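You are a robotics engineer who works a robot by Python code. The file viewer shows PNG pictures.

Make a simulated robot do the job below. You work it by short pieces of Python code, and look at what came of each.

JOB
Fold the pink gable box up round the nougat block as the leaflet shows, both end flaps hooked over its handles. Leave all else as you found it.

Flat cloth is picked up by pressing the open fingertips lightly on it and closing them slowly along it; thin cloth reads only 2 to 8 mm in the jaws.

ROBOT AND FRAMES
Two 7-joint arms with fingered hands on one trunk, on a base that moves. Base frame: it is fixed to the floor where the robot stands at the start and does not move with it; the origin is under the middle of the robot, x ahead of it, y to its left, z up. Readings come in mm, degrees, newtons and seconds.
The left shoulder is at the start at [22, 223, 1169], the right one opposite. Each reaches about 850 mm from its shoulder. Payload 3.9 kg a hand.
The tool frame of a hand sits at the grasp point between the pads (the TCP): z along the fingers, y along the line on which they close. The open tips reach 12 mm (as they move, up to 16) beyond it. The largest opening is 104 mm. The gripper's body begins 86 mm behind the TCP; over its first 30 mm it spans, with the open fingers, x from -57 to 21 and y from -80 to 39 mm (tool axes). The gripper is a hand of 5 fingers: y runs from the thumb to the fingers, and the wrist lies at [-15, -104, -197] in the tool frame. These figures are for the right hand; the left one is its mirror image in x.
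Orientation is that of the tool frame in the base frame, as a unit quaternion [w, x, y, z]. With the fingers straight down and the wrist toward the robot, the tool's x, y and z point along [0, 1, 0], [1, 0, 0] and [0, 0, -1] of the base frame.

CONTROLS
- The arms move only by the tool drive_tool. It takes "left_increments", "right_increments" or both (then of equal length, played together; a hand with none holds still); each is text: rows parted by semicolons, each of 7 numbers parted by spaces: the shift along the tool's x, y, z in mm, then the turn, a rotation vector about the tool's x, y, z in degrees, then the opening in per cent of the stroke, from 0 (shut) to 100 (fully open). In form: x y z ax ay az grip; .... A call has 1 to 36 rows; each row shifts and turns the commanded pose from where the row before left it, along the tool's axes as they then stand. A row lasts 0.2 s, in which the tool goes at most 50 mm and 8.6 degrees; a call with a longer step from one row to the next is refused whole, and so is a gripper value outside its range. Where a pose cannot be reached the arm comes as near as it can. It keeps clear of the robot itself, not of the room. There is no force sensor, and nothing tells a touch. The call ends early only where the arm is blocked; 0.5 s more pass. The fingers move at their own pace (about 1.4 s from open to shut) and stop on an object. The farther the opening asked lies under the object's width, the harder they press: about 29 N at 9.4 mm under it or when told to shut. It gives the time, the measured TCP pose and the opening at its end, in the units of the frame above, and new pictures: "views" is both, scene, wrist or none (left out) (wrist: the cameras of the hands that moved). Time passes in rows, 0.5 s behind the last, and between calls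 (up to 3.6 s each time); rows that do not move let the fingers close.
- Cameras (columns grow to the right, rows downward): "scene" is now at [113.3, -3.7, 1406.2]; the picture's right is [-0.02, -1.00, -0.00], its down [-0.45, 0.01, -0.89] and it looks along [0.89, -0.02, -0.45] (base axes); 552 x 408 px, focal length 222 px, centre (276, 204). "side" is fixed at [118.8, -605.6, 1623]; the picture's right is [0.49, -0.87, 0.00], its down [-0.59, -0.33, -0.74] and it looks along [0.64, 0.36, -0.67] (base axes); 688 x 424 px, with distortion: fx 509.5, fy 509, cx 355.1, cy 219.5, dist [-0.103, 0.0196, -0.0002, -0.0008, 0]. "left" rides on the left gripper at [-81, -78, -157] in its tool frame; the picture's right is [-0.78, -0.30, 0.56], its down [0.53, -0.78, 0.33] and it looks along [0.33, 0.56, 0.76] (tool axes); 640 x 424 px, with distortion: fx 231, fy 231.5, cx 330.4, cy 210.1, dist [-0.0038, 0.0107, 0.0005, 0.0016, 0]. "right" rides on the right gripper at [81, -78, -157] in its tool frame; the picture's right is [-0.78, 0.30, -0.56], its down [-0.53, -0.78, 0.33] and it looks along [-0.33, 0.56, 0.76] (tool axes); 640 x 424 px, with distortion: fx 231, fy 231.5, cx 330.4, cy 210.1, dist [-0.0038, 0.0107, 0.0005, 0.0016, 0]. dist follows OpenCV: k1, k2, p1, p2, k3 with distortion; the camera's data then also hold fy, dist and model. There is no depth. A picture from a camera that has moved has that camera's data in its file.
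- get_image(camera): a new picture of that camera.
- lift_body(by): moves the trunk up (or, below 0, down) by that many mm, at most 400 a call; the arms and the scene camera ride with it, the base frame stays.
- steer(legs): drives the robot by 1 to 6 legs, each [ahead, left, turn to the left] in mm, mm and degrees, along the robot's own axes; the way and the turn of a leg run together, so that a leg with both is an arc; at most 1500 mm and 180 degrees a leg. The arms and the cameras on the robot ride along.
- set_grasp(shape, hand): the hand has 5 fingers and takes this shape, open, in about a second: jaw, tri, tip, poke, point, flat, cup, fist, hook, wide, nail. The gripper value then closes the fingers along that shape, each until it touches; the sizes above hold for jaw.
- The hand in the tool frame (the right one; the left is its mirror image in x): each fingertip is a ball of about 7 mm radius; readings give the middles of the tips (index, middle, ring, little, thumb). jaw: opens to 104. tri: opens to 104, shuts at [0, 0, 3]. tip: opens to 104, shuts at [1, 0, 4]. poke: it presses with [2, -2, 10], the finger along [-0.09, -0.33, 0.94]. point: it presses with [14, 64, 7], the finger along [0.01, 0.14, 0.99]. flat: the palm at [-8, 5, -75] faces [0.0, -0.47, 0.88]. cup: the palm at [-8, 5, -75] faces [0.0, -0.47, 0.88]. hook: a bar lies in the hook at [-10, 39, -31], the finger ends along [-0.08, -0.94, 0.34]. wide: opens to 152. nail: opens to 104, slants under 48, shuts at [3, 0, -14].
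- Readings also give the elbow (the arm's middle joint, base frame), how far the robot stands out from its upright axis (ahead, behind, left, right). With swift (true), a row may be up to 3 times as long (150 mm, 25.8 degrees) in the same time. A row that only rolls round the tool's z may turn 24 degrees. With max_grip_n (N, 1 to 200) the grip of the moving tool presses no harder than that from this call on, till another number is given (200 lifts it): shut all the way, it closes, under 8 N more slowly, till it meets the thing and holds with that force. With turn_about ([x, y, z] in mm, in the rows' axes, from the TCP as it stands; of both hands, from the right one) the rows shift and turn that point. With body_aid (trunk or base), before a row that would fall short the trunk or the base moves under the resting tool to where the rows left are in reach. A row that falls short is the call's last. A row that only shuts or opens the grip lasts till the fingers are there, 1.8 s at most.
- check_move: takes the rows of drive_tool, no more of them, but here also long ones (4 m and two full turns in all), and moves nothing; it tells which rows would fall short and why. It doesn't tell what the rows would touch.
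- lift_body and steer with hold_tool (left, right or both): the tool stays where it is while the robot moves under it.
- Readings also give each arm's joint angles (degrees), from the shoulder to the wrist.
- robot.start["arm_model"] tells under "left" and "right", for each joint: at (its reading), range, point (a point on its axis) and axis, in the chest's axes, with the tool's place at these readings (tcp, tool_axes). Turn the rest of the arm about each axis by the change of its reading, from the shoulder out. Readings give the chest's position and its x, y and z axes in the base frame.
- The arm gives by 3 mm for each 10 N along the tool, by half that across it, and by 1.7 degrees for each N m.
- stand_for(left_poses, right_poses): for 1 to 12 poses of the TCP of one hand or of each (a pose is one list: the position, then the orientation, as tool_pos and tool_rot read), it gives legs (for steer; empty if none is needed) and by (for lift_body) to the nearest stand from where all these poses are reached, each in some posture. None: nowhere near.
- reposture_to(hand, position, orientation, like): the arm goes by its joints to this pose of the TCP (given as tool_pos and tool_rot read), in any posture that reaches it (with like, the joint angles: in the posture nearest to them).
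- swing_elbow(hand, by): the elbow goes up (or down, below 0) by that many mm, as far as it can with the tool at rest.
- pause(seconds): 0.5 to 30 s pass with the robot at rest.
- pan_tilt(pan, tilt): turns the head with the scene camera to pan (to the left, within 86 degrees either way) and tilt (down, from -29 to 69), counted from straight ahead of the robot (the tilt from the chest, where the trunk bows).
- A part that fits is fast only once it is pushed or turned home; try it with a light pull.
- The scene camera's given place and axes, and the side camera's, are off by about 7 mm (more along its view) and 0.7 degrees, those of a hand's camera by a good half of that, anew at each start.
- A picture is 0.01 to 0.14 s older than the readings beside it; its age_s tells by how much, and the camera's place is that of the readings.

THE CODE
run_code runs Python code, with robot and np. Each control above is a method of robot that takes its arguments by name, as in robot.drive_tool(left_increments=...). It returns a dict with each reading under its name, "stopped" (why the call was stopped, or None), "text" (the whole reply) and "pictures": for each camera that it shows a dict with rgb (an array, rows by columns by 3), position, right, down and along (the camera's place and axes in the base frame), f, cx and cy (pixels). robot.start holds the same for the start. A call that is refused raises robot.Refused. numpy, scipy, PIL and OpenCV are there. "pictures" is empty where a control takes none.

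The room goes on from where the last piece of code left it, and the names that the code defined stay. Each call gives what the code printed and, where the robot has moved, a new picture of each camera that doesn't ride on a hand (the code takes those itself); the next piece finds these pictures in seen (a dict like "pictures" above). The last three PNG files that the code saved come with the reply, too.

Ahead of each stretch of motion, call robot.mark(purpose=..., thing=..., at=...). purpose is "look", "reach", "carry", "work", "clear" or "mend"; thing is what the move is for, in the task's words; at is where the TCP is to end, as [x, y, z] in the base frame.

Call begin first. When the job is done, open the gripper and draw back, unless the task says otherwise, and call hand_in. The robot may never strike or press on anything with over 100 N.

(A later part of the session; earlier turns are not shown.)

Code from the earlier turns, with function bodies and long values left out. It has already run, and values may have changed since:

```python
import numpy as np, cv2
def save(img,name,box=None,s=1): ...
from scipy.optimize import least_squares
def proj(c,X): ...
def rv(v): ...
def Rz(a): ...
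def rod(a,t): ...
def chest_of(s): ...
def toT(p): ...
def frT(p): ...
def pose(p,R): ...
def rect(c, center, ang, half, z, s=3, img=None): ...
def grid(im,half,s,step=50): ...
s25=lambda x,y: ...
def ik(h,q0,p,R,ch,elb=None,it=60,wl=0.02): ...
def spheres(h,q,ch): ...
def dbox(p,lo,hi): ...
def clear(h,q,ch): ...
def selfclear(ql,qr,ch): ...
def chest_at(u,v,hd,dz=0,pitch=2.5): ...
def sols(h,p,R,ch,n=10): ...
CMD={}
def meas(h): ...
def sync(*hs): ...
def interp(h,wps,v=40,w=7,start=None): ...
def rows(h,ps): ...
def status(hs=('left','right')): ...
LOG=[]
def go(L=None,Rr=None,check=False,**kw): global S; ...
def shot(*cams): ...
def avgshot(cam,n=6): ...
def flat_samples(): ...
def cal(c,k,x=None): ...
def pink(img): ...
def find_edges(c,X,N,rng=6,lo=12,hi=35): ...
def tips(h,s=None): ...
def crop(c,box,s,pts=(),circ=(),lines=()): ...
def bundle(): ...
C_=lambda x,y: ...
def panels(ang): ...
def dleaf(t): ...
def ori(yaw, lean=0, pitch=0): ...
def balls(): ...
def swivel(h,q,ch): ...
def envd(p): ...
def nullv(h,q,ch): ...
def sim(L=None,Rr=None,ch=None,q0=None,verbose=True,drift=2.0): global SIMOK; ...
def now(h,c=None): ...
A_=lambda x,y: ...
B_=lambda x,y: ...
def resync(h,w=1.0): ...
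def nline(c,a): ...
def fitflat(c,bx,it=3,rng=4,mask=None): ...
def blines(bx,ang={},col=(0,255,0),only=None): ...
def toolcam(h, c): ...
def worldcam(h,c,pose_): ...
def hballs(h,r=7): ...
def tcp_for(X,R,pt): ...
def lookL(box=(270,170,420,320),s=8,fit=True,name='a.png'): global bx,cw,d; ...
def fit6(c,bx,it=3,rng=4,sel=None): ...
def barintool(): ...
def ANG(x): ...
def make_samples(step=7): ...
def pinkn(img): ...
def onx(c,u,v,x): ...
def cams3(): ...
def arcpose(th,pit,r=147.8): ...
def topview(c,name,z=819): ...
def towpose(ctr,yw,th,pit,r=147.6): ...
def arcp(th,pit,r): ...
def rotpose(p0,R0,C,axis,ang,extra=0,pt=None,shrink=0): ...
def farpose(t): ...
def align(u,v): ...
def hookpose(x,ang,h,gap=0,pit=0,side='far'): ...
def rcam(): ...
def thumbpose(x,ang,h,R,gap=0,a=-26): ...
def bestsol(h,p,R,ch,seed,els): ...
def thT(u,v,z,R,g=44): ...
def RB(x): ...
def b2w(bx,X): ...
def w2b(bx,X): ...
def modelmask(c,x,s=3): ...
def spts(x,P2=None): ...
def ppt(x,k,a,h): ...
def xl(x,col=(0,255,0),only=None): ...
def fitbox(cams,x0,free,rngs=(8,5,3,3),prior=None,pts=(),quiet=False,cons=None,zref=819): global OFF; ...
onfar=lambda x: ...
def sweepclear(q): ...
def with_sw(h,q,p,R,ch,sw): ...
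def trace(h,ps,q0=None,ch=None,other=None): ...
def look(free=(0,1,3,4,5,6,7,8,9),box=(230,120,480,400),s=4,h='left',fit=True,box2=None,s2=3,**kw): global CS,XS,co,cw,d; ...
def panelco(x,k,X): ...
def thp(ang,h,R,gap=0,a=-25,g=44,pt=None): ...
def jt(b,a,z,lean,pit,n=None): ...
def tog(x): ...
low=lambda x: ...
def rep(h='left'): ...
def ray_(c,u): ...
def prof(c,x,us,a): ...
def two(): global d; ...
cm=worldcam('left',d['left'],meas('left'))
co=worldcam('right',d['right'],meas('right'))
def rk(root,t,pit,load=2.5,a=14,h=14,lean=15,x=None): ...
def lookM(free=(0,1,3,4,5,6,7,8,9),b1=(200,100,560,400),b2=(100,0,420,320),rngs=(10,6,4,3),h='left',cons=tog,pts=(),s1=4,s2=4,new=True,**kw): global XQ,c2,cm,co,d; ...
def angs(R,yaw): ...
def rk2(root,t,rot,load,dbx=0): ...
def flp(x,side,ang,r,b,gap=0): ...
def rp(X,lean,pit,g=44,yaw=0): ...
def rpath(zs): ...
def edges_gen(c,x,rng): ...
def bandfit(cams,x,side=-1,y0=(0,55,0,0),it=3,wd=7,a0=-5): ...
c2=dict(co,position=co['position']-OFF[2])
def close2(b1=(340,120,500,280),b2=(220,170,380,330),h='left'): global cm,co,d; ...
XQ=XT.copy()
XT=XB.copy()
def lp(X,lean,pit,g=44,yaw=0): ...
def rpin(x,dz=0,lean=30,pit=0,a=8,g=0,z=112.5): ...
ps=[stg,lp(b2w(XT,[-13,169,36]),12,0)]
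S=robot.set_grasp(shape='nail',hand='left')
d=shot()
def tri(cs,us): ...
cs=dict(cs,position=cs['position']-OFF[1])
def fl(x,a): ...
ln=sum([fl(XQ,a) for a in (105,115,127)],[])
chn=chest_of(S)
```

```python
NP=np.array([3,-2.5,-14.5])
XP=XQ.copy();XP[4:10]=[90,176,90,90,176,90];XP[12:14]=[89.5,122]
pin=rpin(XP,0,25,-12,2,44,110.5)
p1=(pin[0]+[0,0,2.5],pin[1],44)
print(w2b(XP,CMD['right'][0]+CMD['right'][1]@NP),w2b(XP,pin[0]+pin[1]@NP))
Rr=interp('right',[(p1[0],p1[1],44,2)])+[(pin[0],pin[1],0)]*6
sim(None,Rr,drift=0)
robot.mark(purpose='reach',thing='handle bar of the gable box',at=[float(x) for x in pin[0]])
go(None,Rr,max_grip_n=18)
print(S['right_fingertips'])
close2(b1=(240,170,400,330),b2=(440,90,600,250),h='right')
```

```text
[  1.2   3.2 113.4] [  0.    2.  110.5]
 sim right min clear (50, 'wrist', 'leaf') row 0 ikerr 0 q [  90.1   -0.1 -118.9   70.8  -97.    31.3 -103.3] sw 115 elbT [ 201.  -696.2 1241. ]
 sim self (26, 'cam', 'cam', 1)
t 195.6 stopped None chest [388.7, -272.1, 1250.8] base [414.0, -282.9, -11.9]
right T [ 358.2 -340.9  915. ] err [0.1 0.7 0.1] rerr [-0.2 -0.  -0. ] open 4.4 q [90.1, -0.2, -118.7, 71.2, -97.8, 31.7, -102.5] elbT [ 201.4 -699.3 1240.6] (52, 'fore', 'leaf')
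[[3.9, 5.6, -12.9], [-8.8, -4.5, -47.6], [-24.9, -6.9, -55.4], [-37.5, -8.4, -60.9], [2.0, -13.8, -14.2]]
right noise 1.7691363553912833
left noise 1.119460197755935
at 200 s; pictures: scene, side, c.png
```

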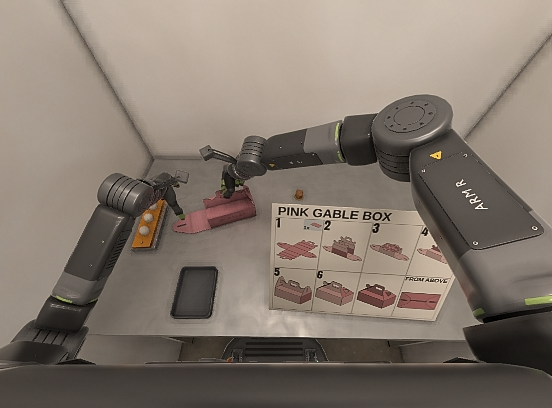

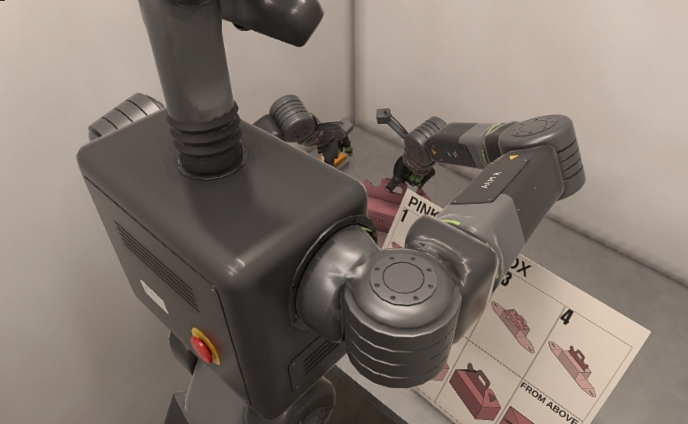

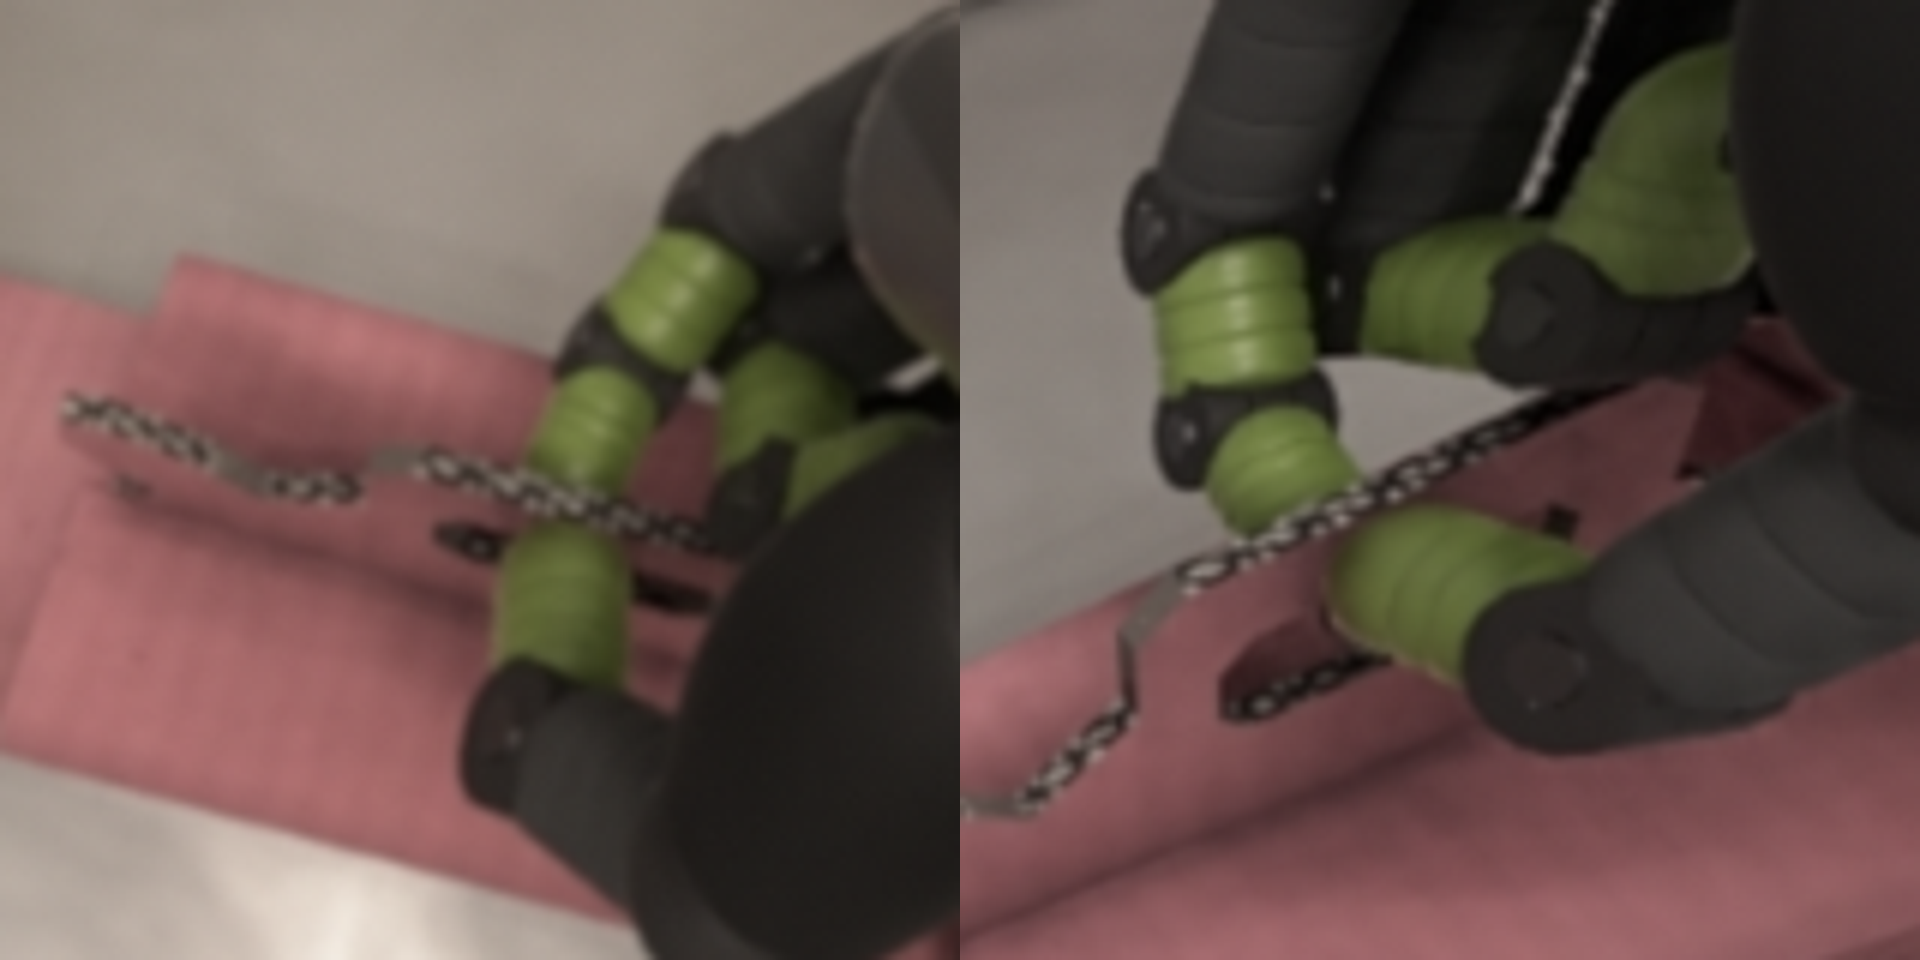

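```python
SKIP={'nearhandle','farhandle'}
XQ=XP.copy()
lookM(free=(0,1,3,10,11,14,15),b1=(180,170,440,380),b2=(310,110,640,340),h='right',s1=4,s2=3.5,new=False,cons=None)
y,ln=bandfit([cm,c2],XQ,side=1,y0=(0,57,0,0),a0=10)
print([w2b(XQ,meas('right')[0]+meas('right')[1]@np.array(t)) for t in S['right_fingertips']])
save(np.concatenate([crop(cm,(240,190,400,330),6,lines=ln),crop(c2,(440,110,600,250),6,lines=ln)],1),'c.png')
```

```text
box [ 931.7 -239.3  819.     7. ] T [ 358.8 -347.3  819. ] near [ 90. 176.  90.] far [ 90. 176.  90.] left [1.9 1.3] right [ 89.5 122. ] tilt [-0.9 -0.1] n [85, 101, 78] med 0.24 off [ 6.4  0.1 -1.7 -1.4  0.2 -3.9]
balls [array([ 3.5, 50.4, 12.3]), array([-22.3,  78.1,   6.3]), array([-39.9,  78.9,   2.7]), array([-53.5,  79. ,   0.1]), array([ 2.7, 55.1, -6.6])]
roots/ears [array([-1.1, 57.3]), array([ 1.1, 57.3]), array([-1.1, 93.3]), array([ 1.1, 93.3])] tcp [ 3.  6. 96.]
ears: b 2.76 root z 58.86 tilt -9.3 da -0.5 n [32, 28] med 1.064
[array([ 11.3,   3.5, 107.7]), array([  5.2, -22.3, 135.5]), array([  1.6, -39.9, 136.3]), array([ -1. , -53.5, 136.3]), array([ -7.7,   2.7, 112.4])]
at 200 s; pictures: a.png, b.png, c.png
```

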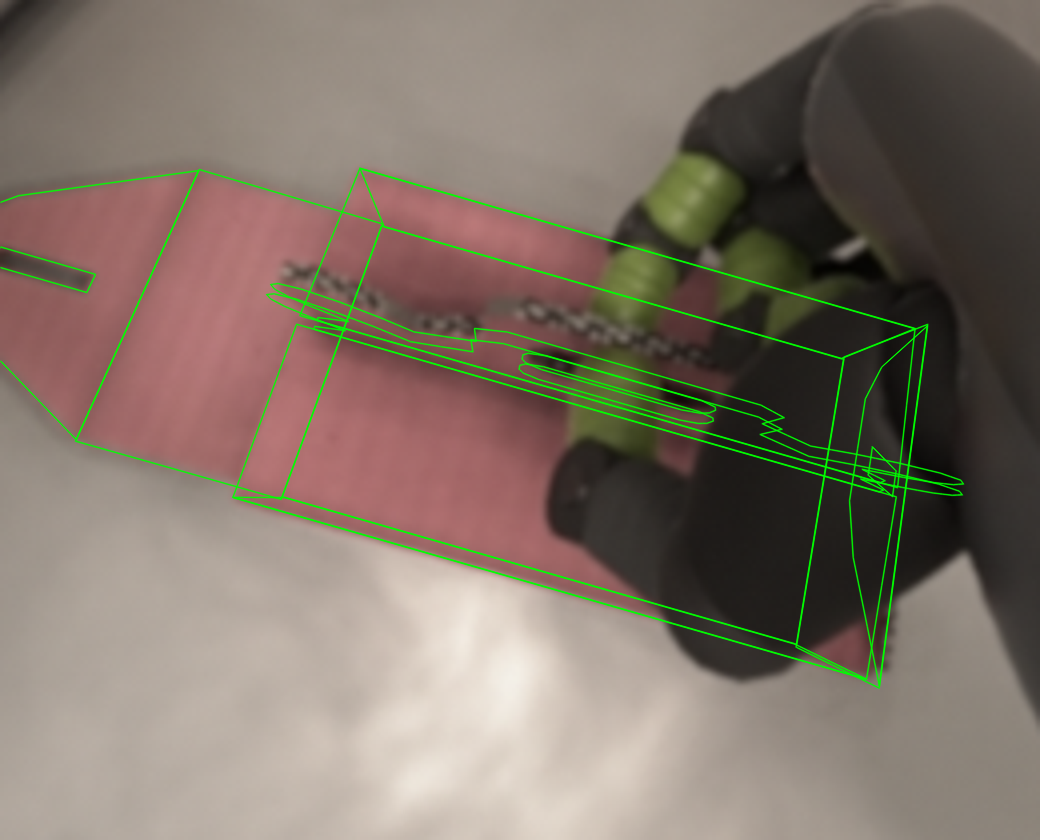

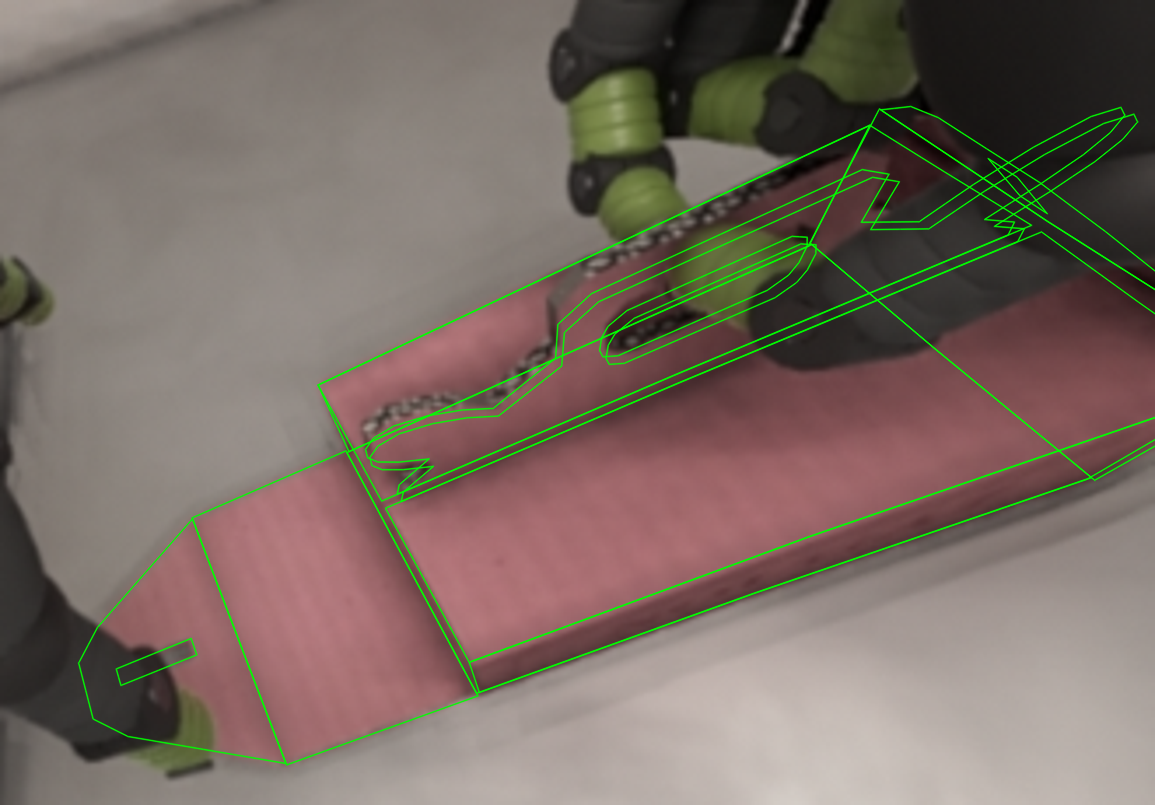

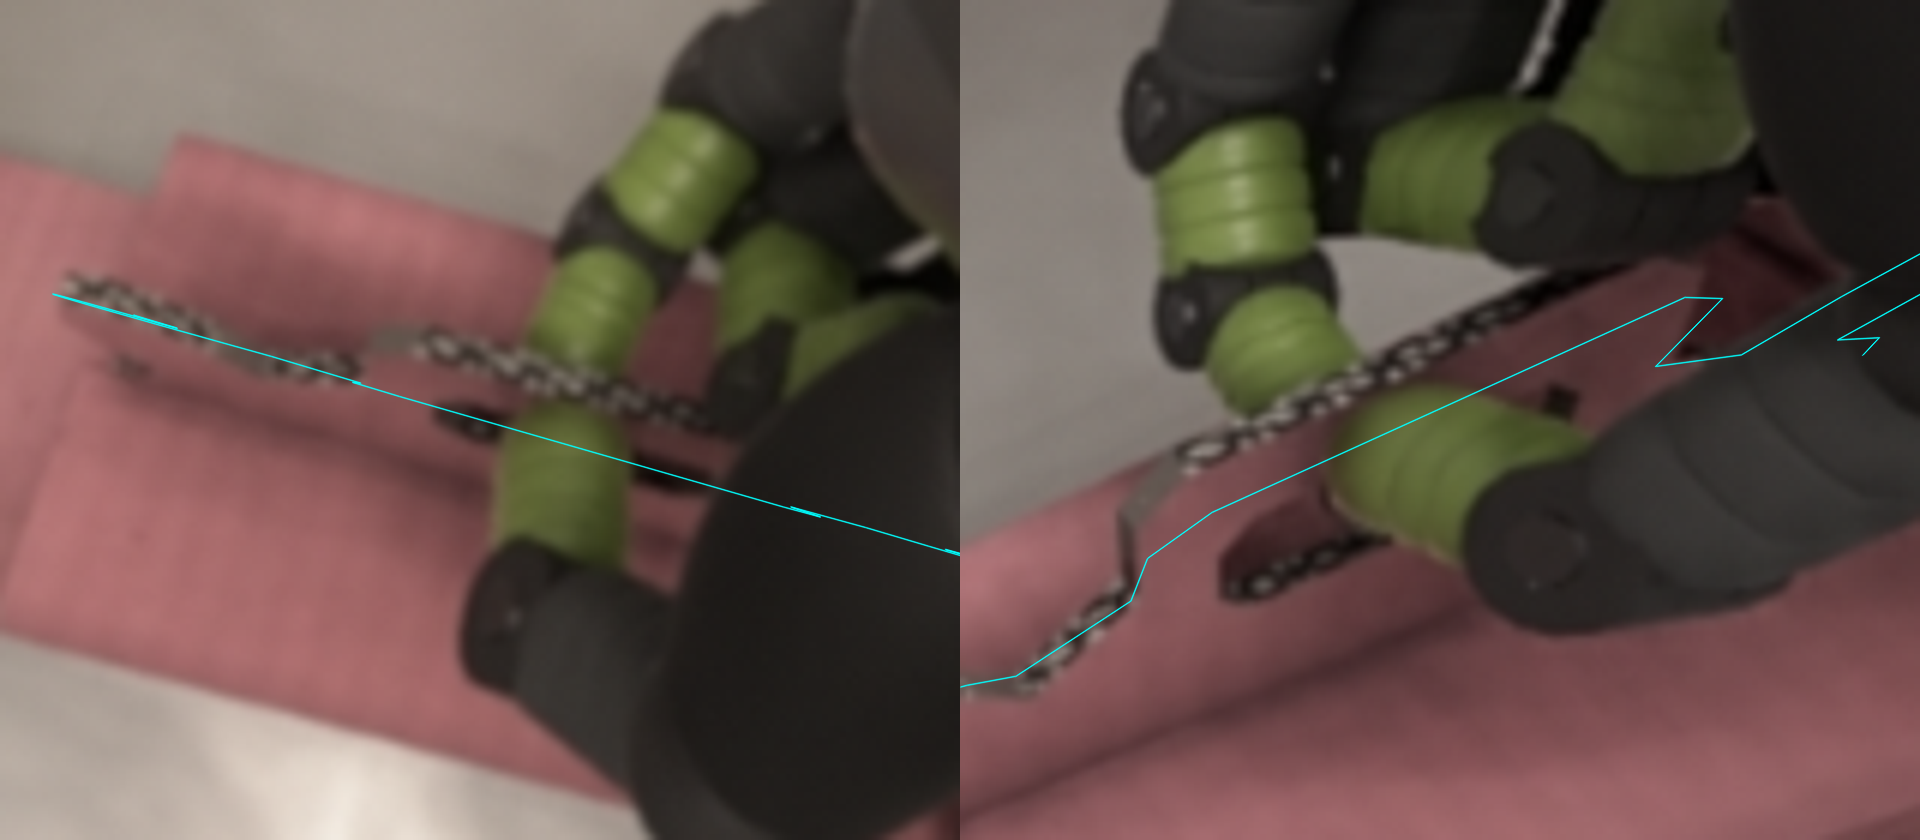

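```python
lookM(free=(0,1,3,10,11),b1=(180,170,440,380),b2=(310,110,640,340),h='right',s1=4,s2=3.5,new=False,cons=None) if XQ.__setitem__(slice(14,16),0) is None else 0
y,ln=bandfit([cm,c2],XQ,side=1,y0=(1.5,57,4,0),a0=10,wd=5)
print([w2b(XQ,meas('right')[0]+meas('right')[1]@np.array(t)) for t in S['right_fingertips']])
save(np.concatenate([crop(cm,(240,190,400,330),6,lines=ln),crop(c2,(440,110,600,250),6,lines=ln)],1),'c.png')
```

```text
box [ 931.1 -239.7  819.     6.9] T [ 358.3 -347.8  819. ] near [ 90. 176.  90.] far [ 90. 176.  90.] left [2.7 0.5] right [ 89.5 122. ] tilt [0. 0.] n [87, 100, 78] med 0.26 off [ 6.7  0.4 -2.1 -0.8  0.8 -5. ]
balls [array([ 4.1, 50.5, 11.4]), array([-21.6,  78.2,   5. ]), array([-39.2,  79. ,   1.4]), array([-52.8,  79.1,  -1.2]), array([ 3.3, 54.9, -7.7])]
roots/ears [array([-1.1, 57.3]), array([ 1.1, 57.3]), array([-1.1, 93.3]), array([ 1.1, 93.3])] tcp [ 2.2  6.6 96. ]
ears: b 2.97 root z 57.29 tilt 4.6 da -0.2 n [33, 29] med 0.24
[array([ 10.3,   4.1, 107.9]), array([  3.9, -21.6, 135.6]), array([  0.3, -39.2, 136.4]), array([ -2.2, -52.8, 136.4]), array([ -8.7,   3.3, 112.3])]
at 200 s; pictures: a.png, b.png, c.png
```

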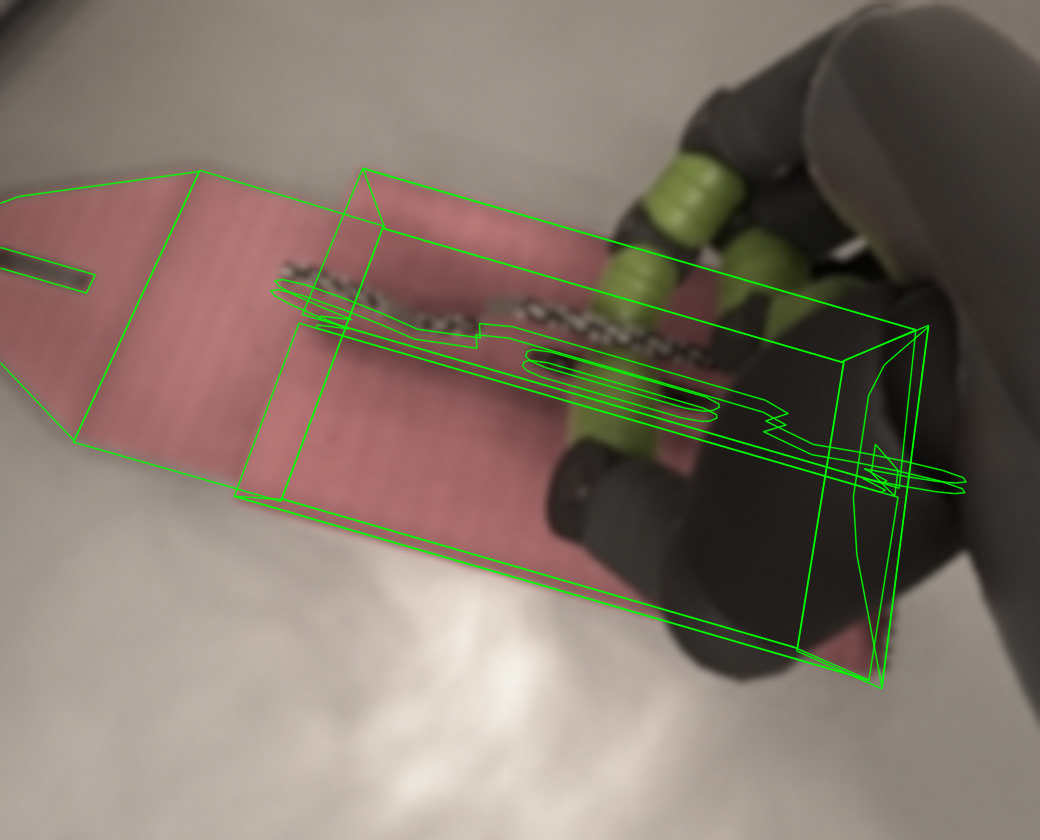

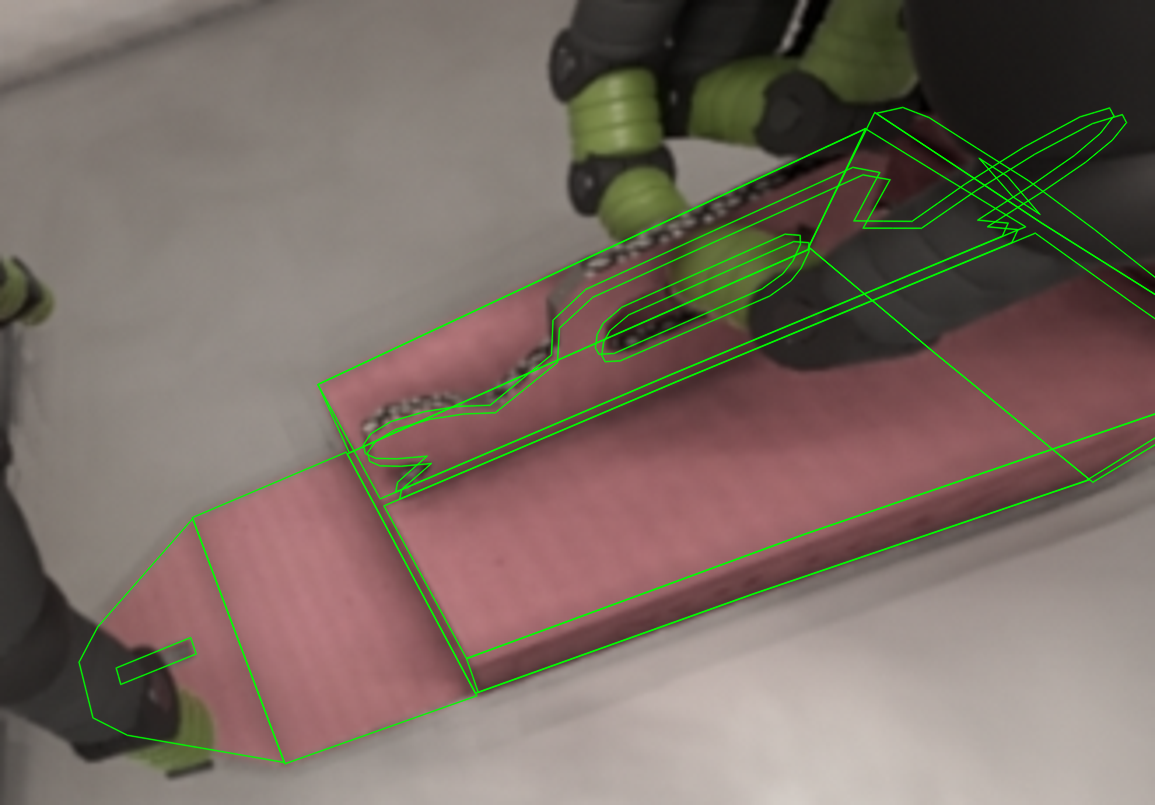

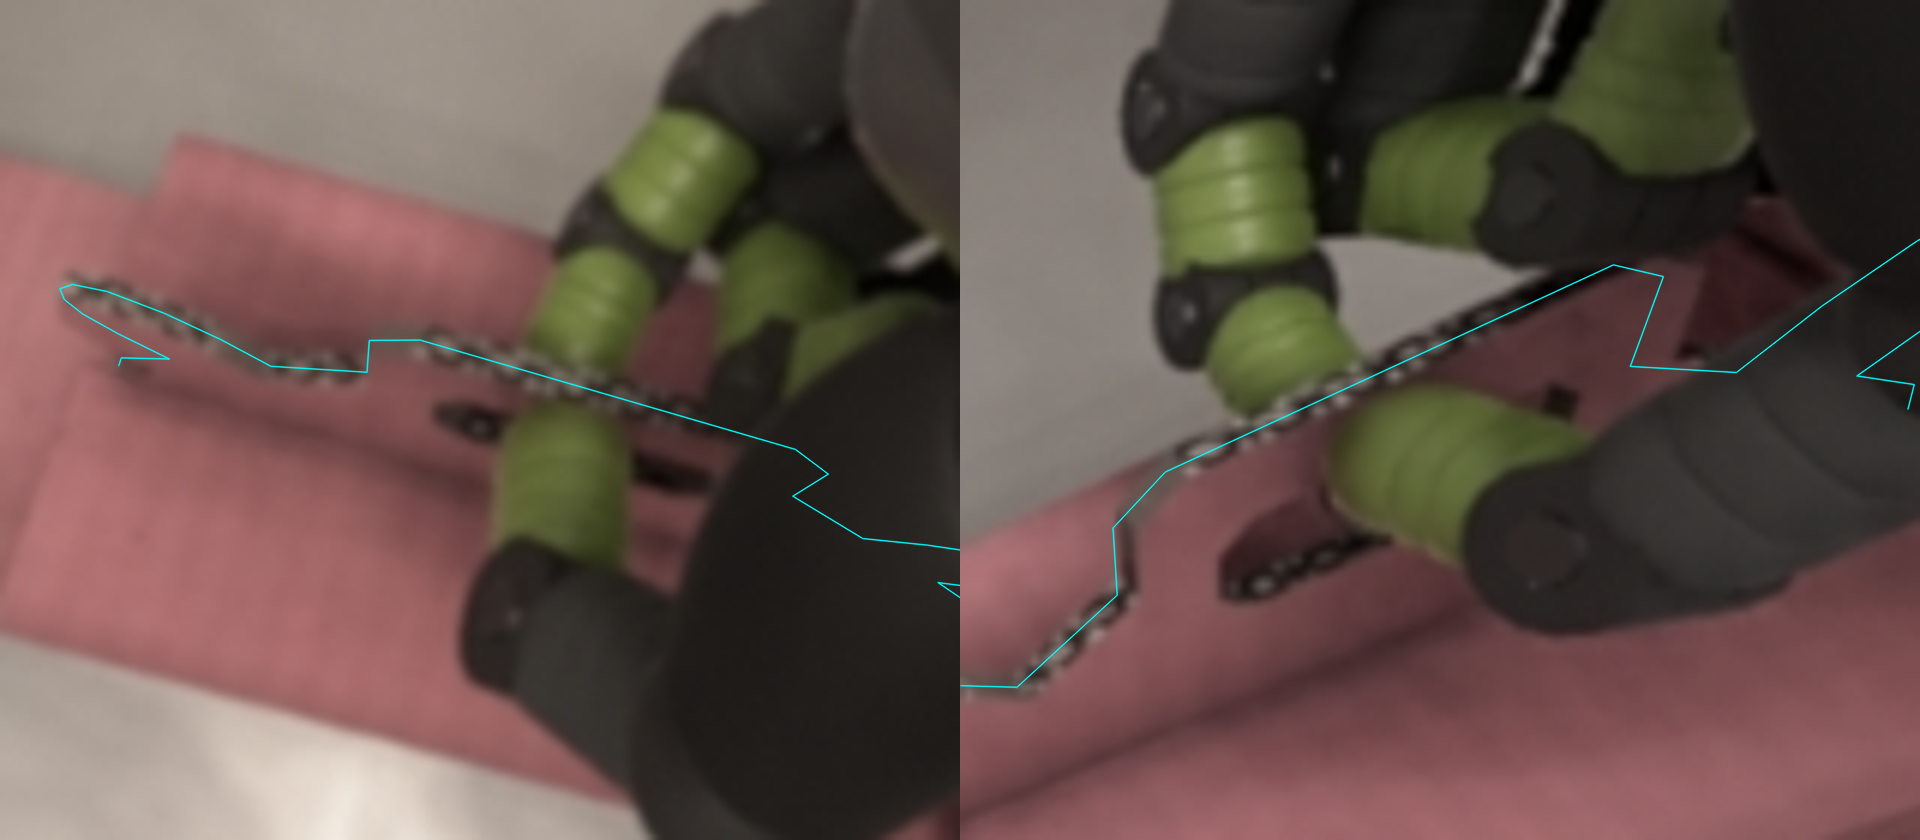

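```python
p0,R0=CMD['right']
PP=np.array([3,-4.1,-13.5])
P0=p0+R0@PP
ax=Rz(XQ[3])@[0,1.,0]
R1=Rz(1.1)@rv(-ax*5)@R0
print('check pitch', np.round(w2b(XQ,np.array(XQ[:3])+R0[:,1]),2),np.round(w2b(XQ,np.array(XQ[:3])+R1[:,1]),2))
P1=b2w(XT,[0,3.7,110+55])
Rm=rv(-ax*2.5)@R0
Rr=[(P0+[0,0,6]-Rm@PP,Rm,0),(P0+[0,-2,18]-R1@PP,R1,0)]
for t,z in ((.3,32),(.6,44),(.87,52),(1,55)):
    P=P0+t*(P1-P0);P[2]=P0[2]+z;Rr.append((P-R1@PP,R1,0))
sim(None,Rr,drift=0)
robot.mark(purpose='carry',thing='gable box, lifted so the thumb gets under the left end flap',at=[float(x) for x in Rr[-1][0]])
go(None,Rr+[Rr[-1]])
print(S['right_fingertips'])
XQ=XT.copy();XQ[2]+=55;XQ[4:10]=[90,176,90,90,176,90];XQ[12:14]=[89.5,122]
lookM(free=(0,1,2,3,10,11,14,15),b1=(300,100,640,340),b2=(150,170,440,380),h='left',s1=3.5,s2=4,cons=None,rngs=(14,10,6,4,3))
```

```text
check pitch [ 1.  -0.1 -0.2] [ 1.  -0.1 -0.1]
 sim right min clear (42, 'wrist', 'leaf') row 1 ikerr 0 q [  97.4    6.6 -118.8   80.5 -101.3   29.7  -99.4] sw 117 elbT [ 199.6 -734.  1282.8]
 sim self (24, 'cam', 'cam', 0)
t 202.3 stopped None chest [389.2, -272.7, 1251.9] base [414.0, -282.9, -11.9]
right T [ 369.2 -368.5  970.4] err [1.  0.2 0.3] rerr [ 0.  -0.2  0.1] open 0.2 q [95.1, 7.7, -115.5, 80.8, -103.9, 32.4, -99.9] elbT [ 199.8 -745.8 1273.4] (58, 'wrist', 'leaf')
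[[4.1, 3.3, -14.4], [-9.3, -2.0, -59.1], [-25.3, -4.5, -65.8], [-36.8, -4.5, -70.6], [3.1, -10.6, -15.0]]
left noise 1.6300782668662626
right noise 1.874355163242198
box [ 938.8 -264.1  870.3   13. ] T [ 370.9 -370.1  870.3] near [ 90. 176.  90.] far [ 90. 176.  90.] left [-0.1  3.5] right [ 89.5 122. ] tilt [-5.   2.3] n [70, 107, 90] med 0.19 off [ 2.2 -0.2 -0.7  3.1  1.7  2.7]
balls [array([153.6, -14.2,  89.3]), array([178.4,  34.2,  32.7]), array([196.2,  38.8,  29.3]), array([207.1,  41.3,  29.8]), array([163.7,  -9.8, -26.3])]
roots/ears [array([-1.1, 57.3]), array([ 1.1, 57.3]), array([-1.1, 93.3]), array([ 1.1, 93.3])] tcp [ 32.1 158.9  47.1]
at 207 s; pictures: scene, side, a.png, b.png
```

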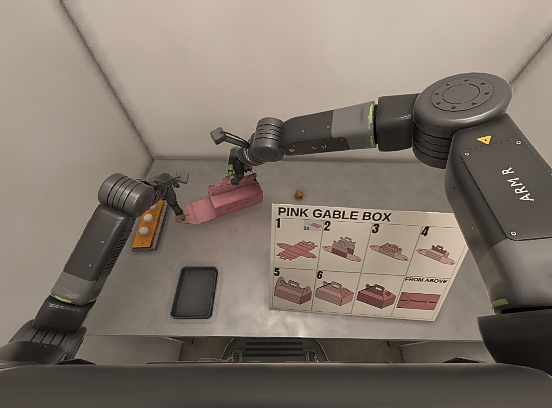

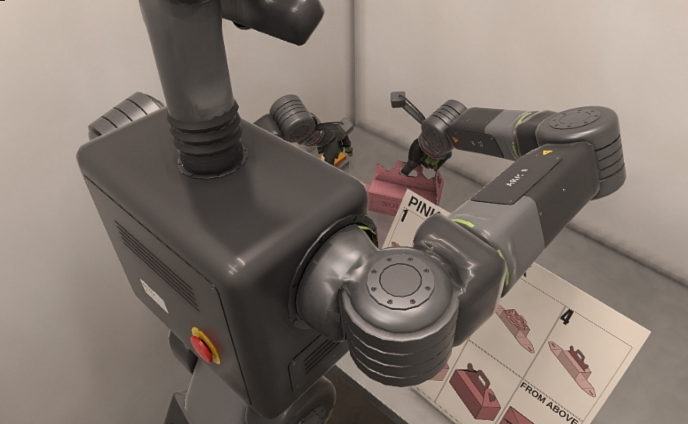

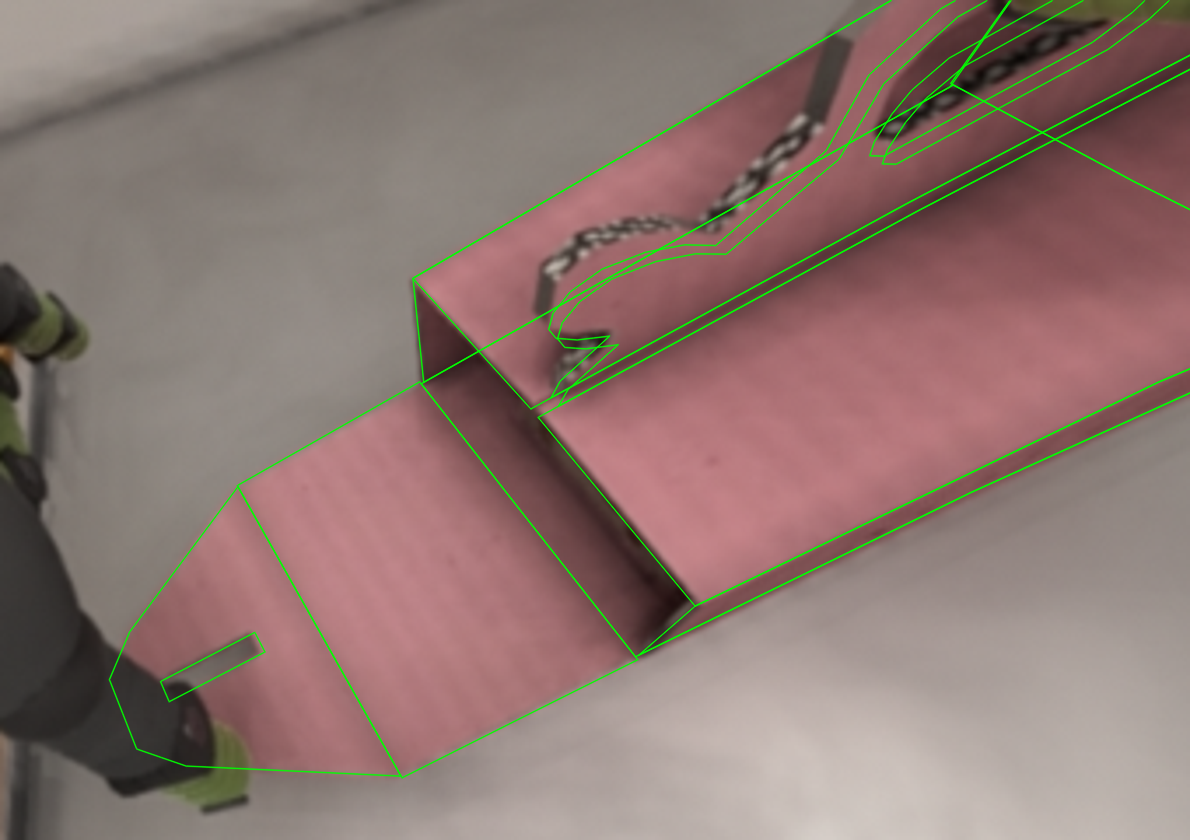

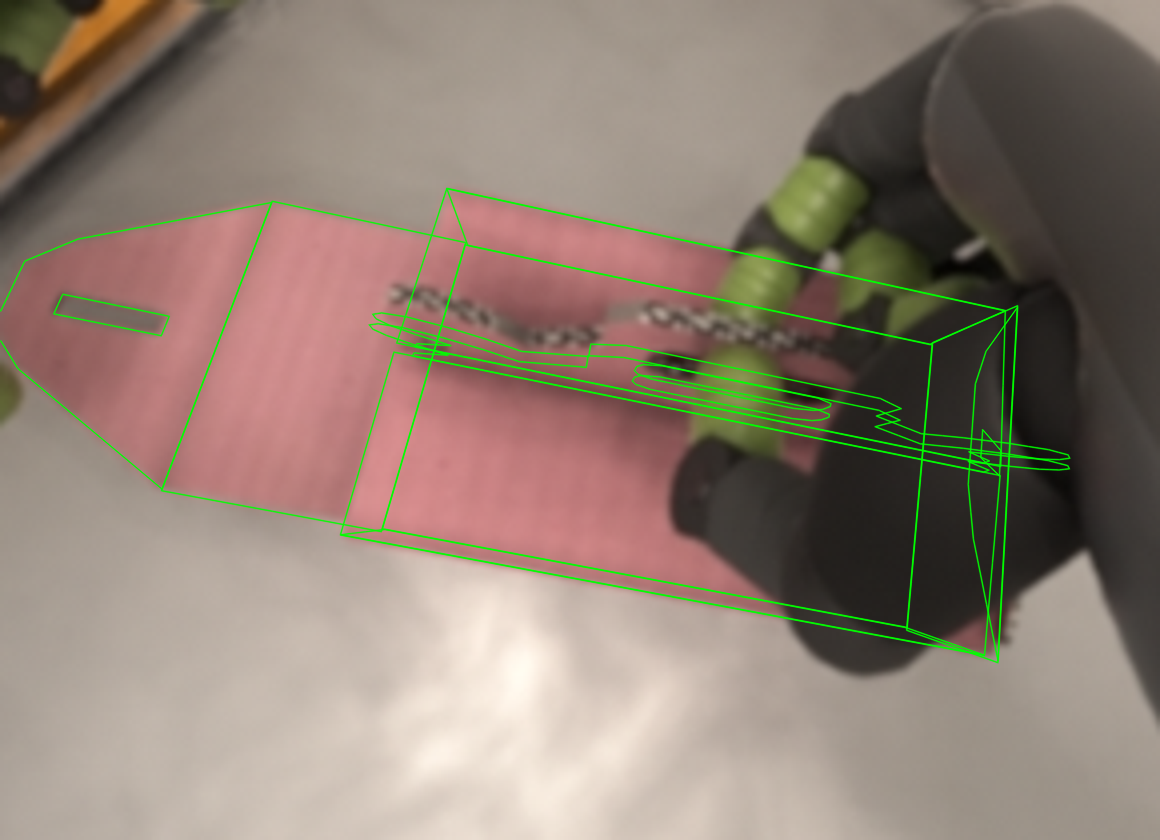

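```python
cs=cal(d['scene'],'scene');cs=dict(cs,position=cs['position']-OFF[1])
csd=cal(d['side'],'side')
ln=sum([fl(XQ,a) for a in (105,115,127)],[])
save(np.concatenate([crop(c2,(360,280,440,360),10,lines=ln),crop(c2,(360,280,440,360),10)],1),'a.png')
save(np.concatenate([crop(cs,(220,165,270,215),16,lines=ln),crop(cs,(220,165,270,215),16)],1),'b.png')
save(np.concatenate([crop(csd,(360,130,460,230),8,lines=ln),crop(csd,(360,130,460,230),8)],1),'c.png')
y,ln=bandfit([cm,c2],XQ,side=1,y0=(3,58,4.6,0),a0=10,wd=6)
```

```text
ears: b 4.75 root z 59.64 tilt 6.3 da -0.3 n [29, 35] med 0.192
at 207 s; pictures: a.png, b.png, c.png
```

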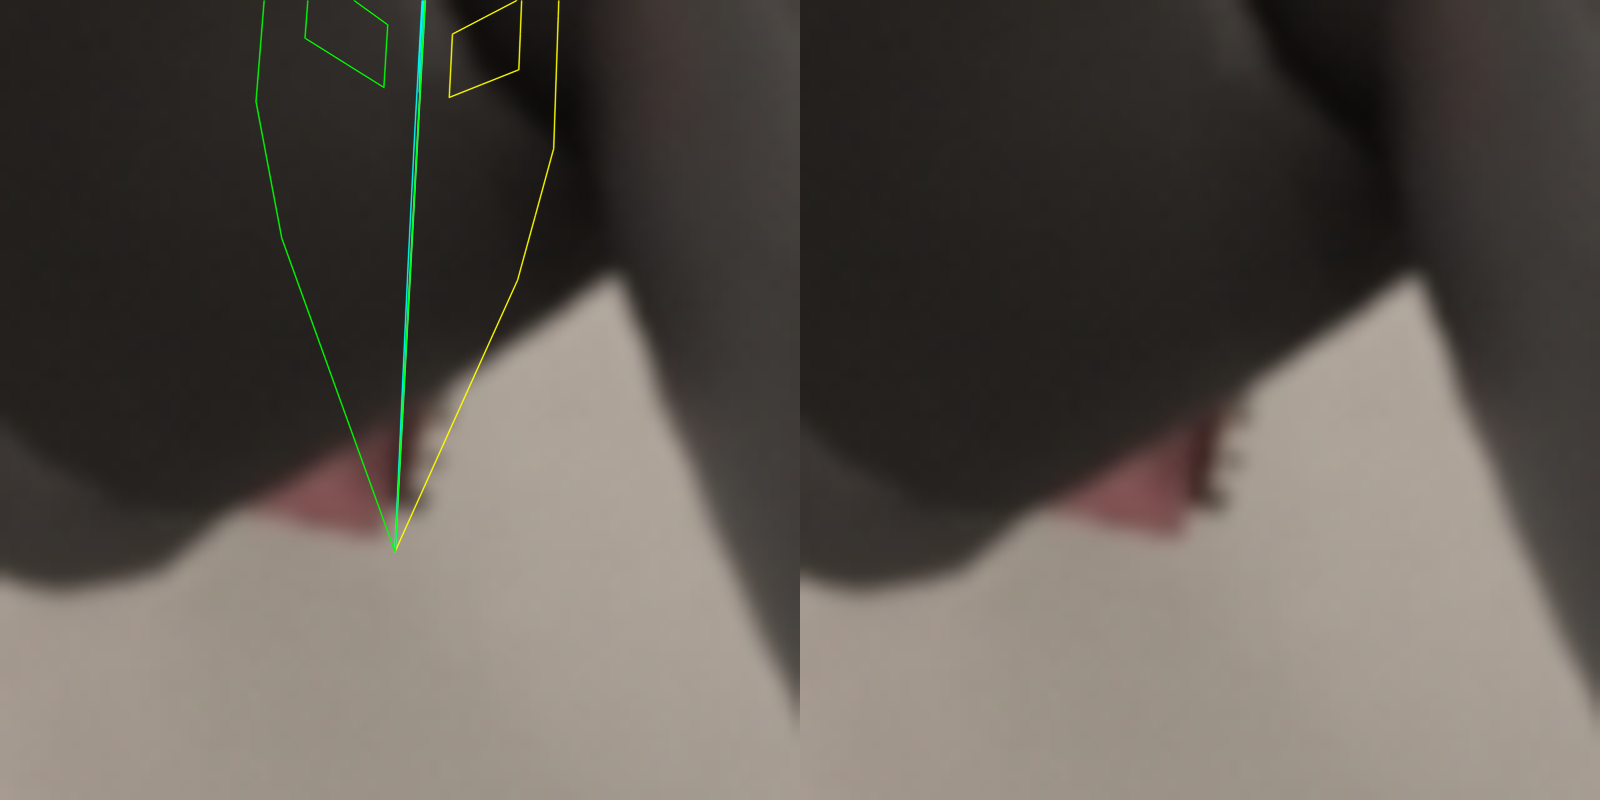

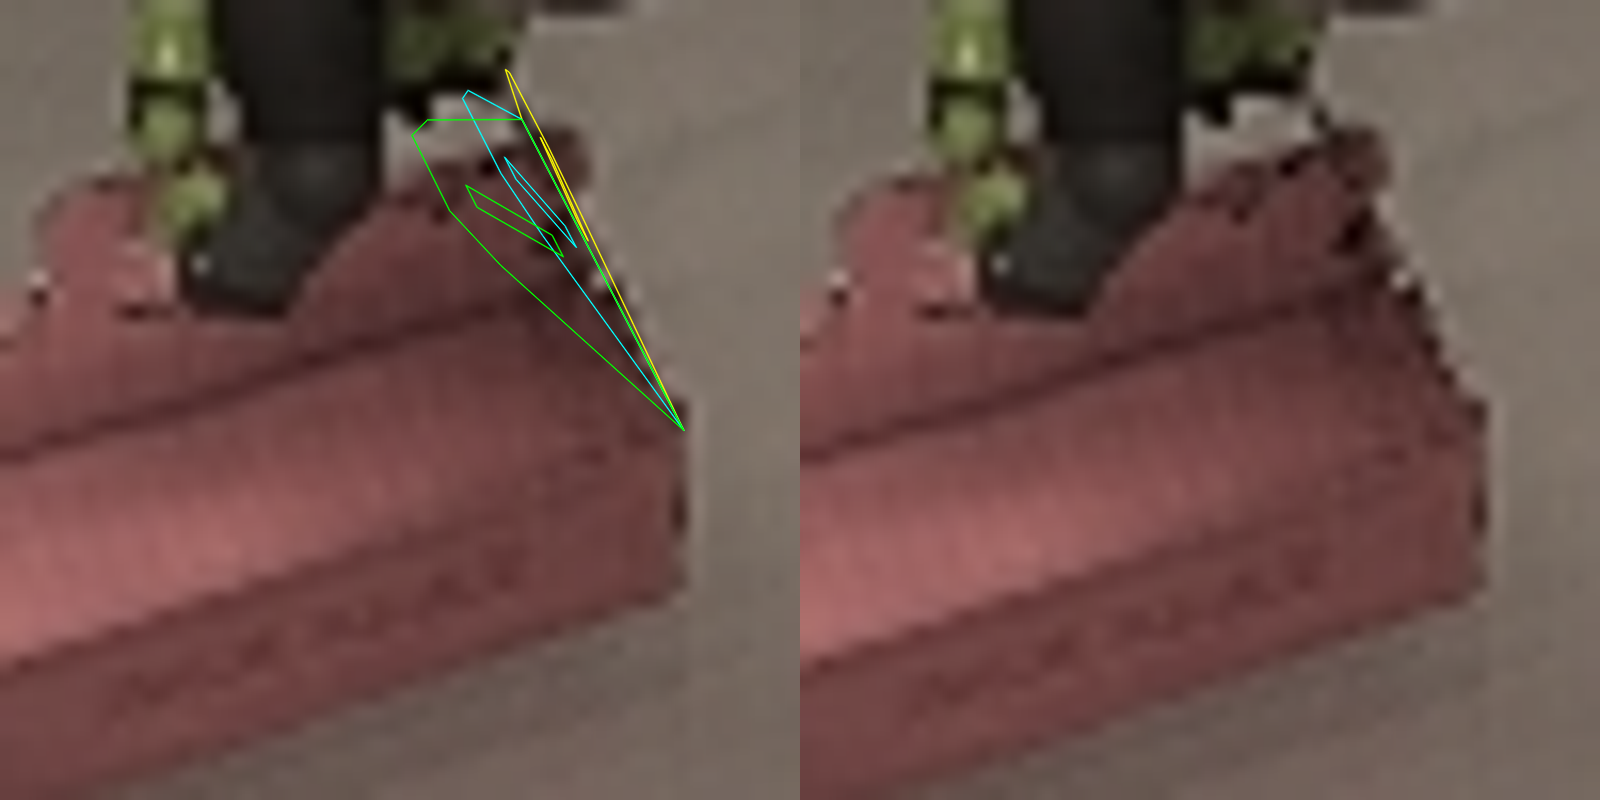

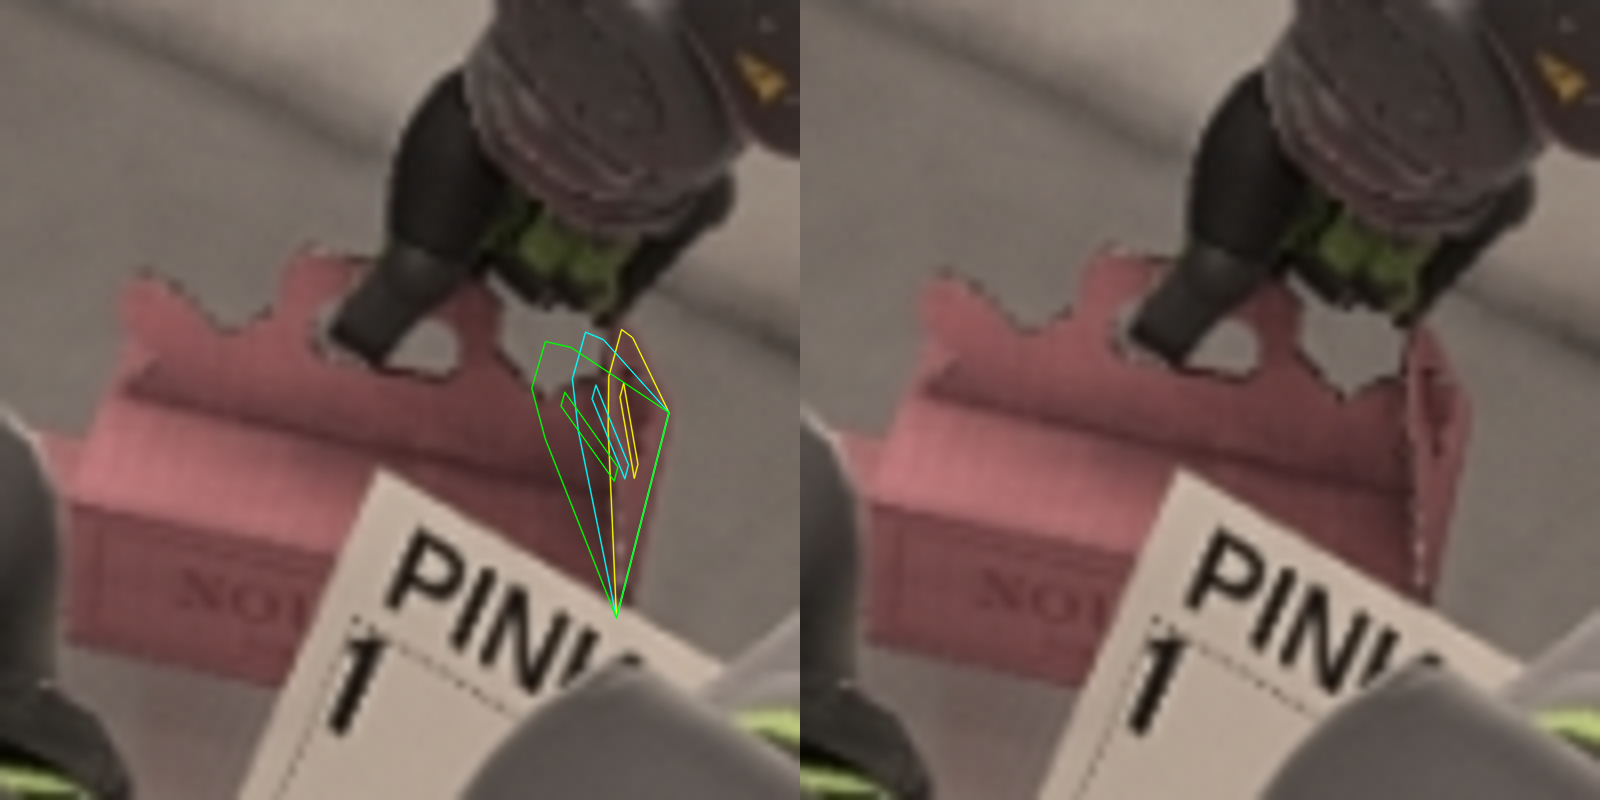

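```python
X1=XQ.copy()
SKIP=set();XQ[5]=173;XQ[8]=173;XQ[6]=96;XQ[9]=84;XQ[13]=107
lookM(free=(0,1,2,3,4,5,6,7,8,9,10,11,14,15),b1=(400,80,560,320),b2=(220,210,380,320),h='left',s1=5,s2=8,rngs=(4,3,3),new=False)
cs=cal(d['scene'],'scene');cs=dict(cs,position=cs['position']-OFF[1])
save(np.concatenate([crop(cs,(220,165,270,215),16,lines=xl(XQ)),crop(csd,(360,130,460,230),8,lines=xl(XQ))],1),'c.png')
```

```text
box [ 938.7 -264.   870.8   13.2] T [ 370.7 -370.   870.8] near [ 86.2 170.6  93.1] far [ 92.3 174.7  89.1] left [0.2 0.8] right [ 89.5 107. ] tilt [-1.9  3.1] n [68, 125, 88] med 0.12 off [ 0.7  0.2 -0.5  3.7  2.8  0. ]
balls [array([154. , -10.8,  91.9]), array([179.5,  30.9,  30.5]), array([197.3,  34.8,  26.7]), array([208.3,  37.2,  26.9]), array([164.2, -19. , -23.5])]
roots/ears [array([-5.1, 60.9]), array([-1. , 58.2]), array([-3.1, 96.9]), array([-0.5, 94.2])] tcp [ 29.8 159.4  46.1]
at 207 s; pictures: a.png, b.png, c.png
```

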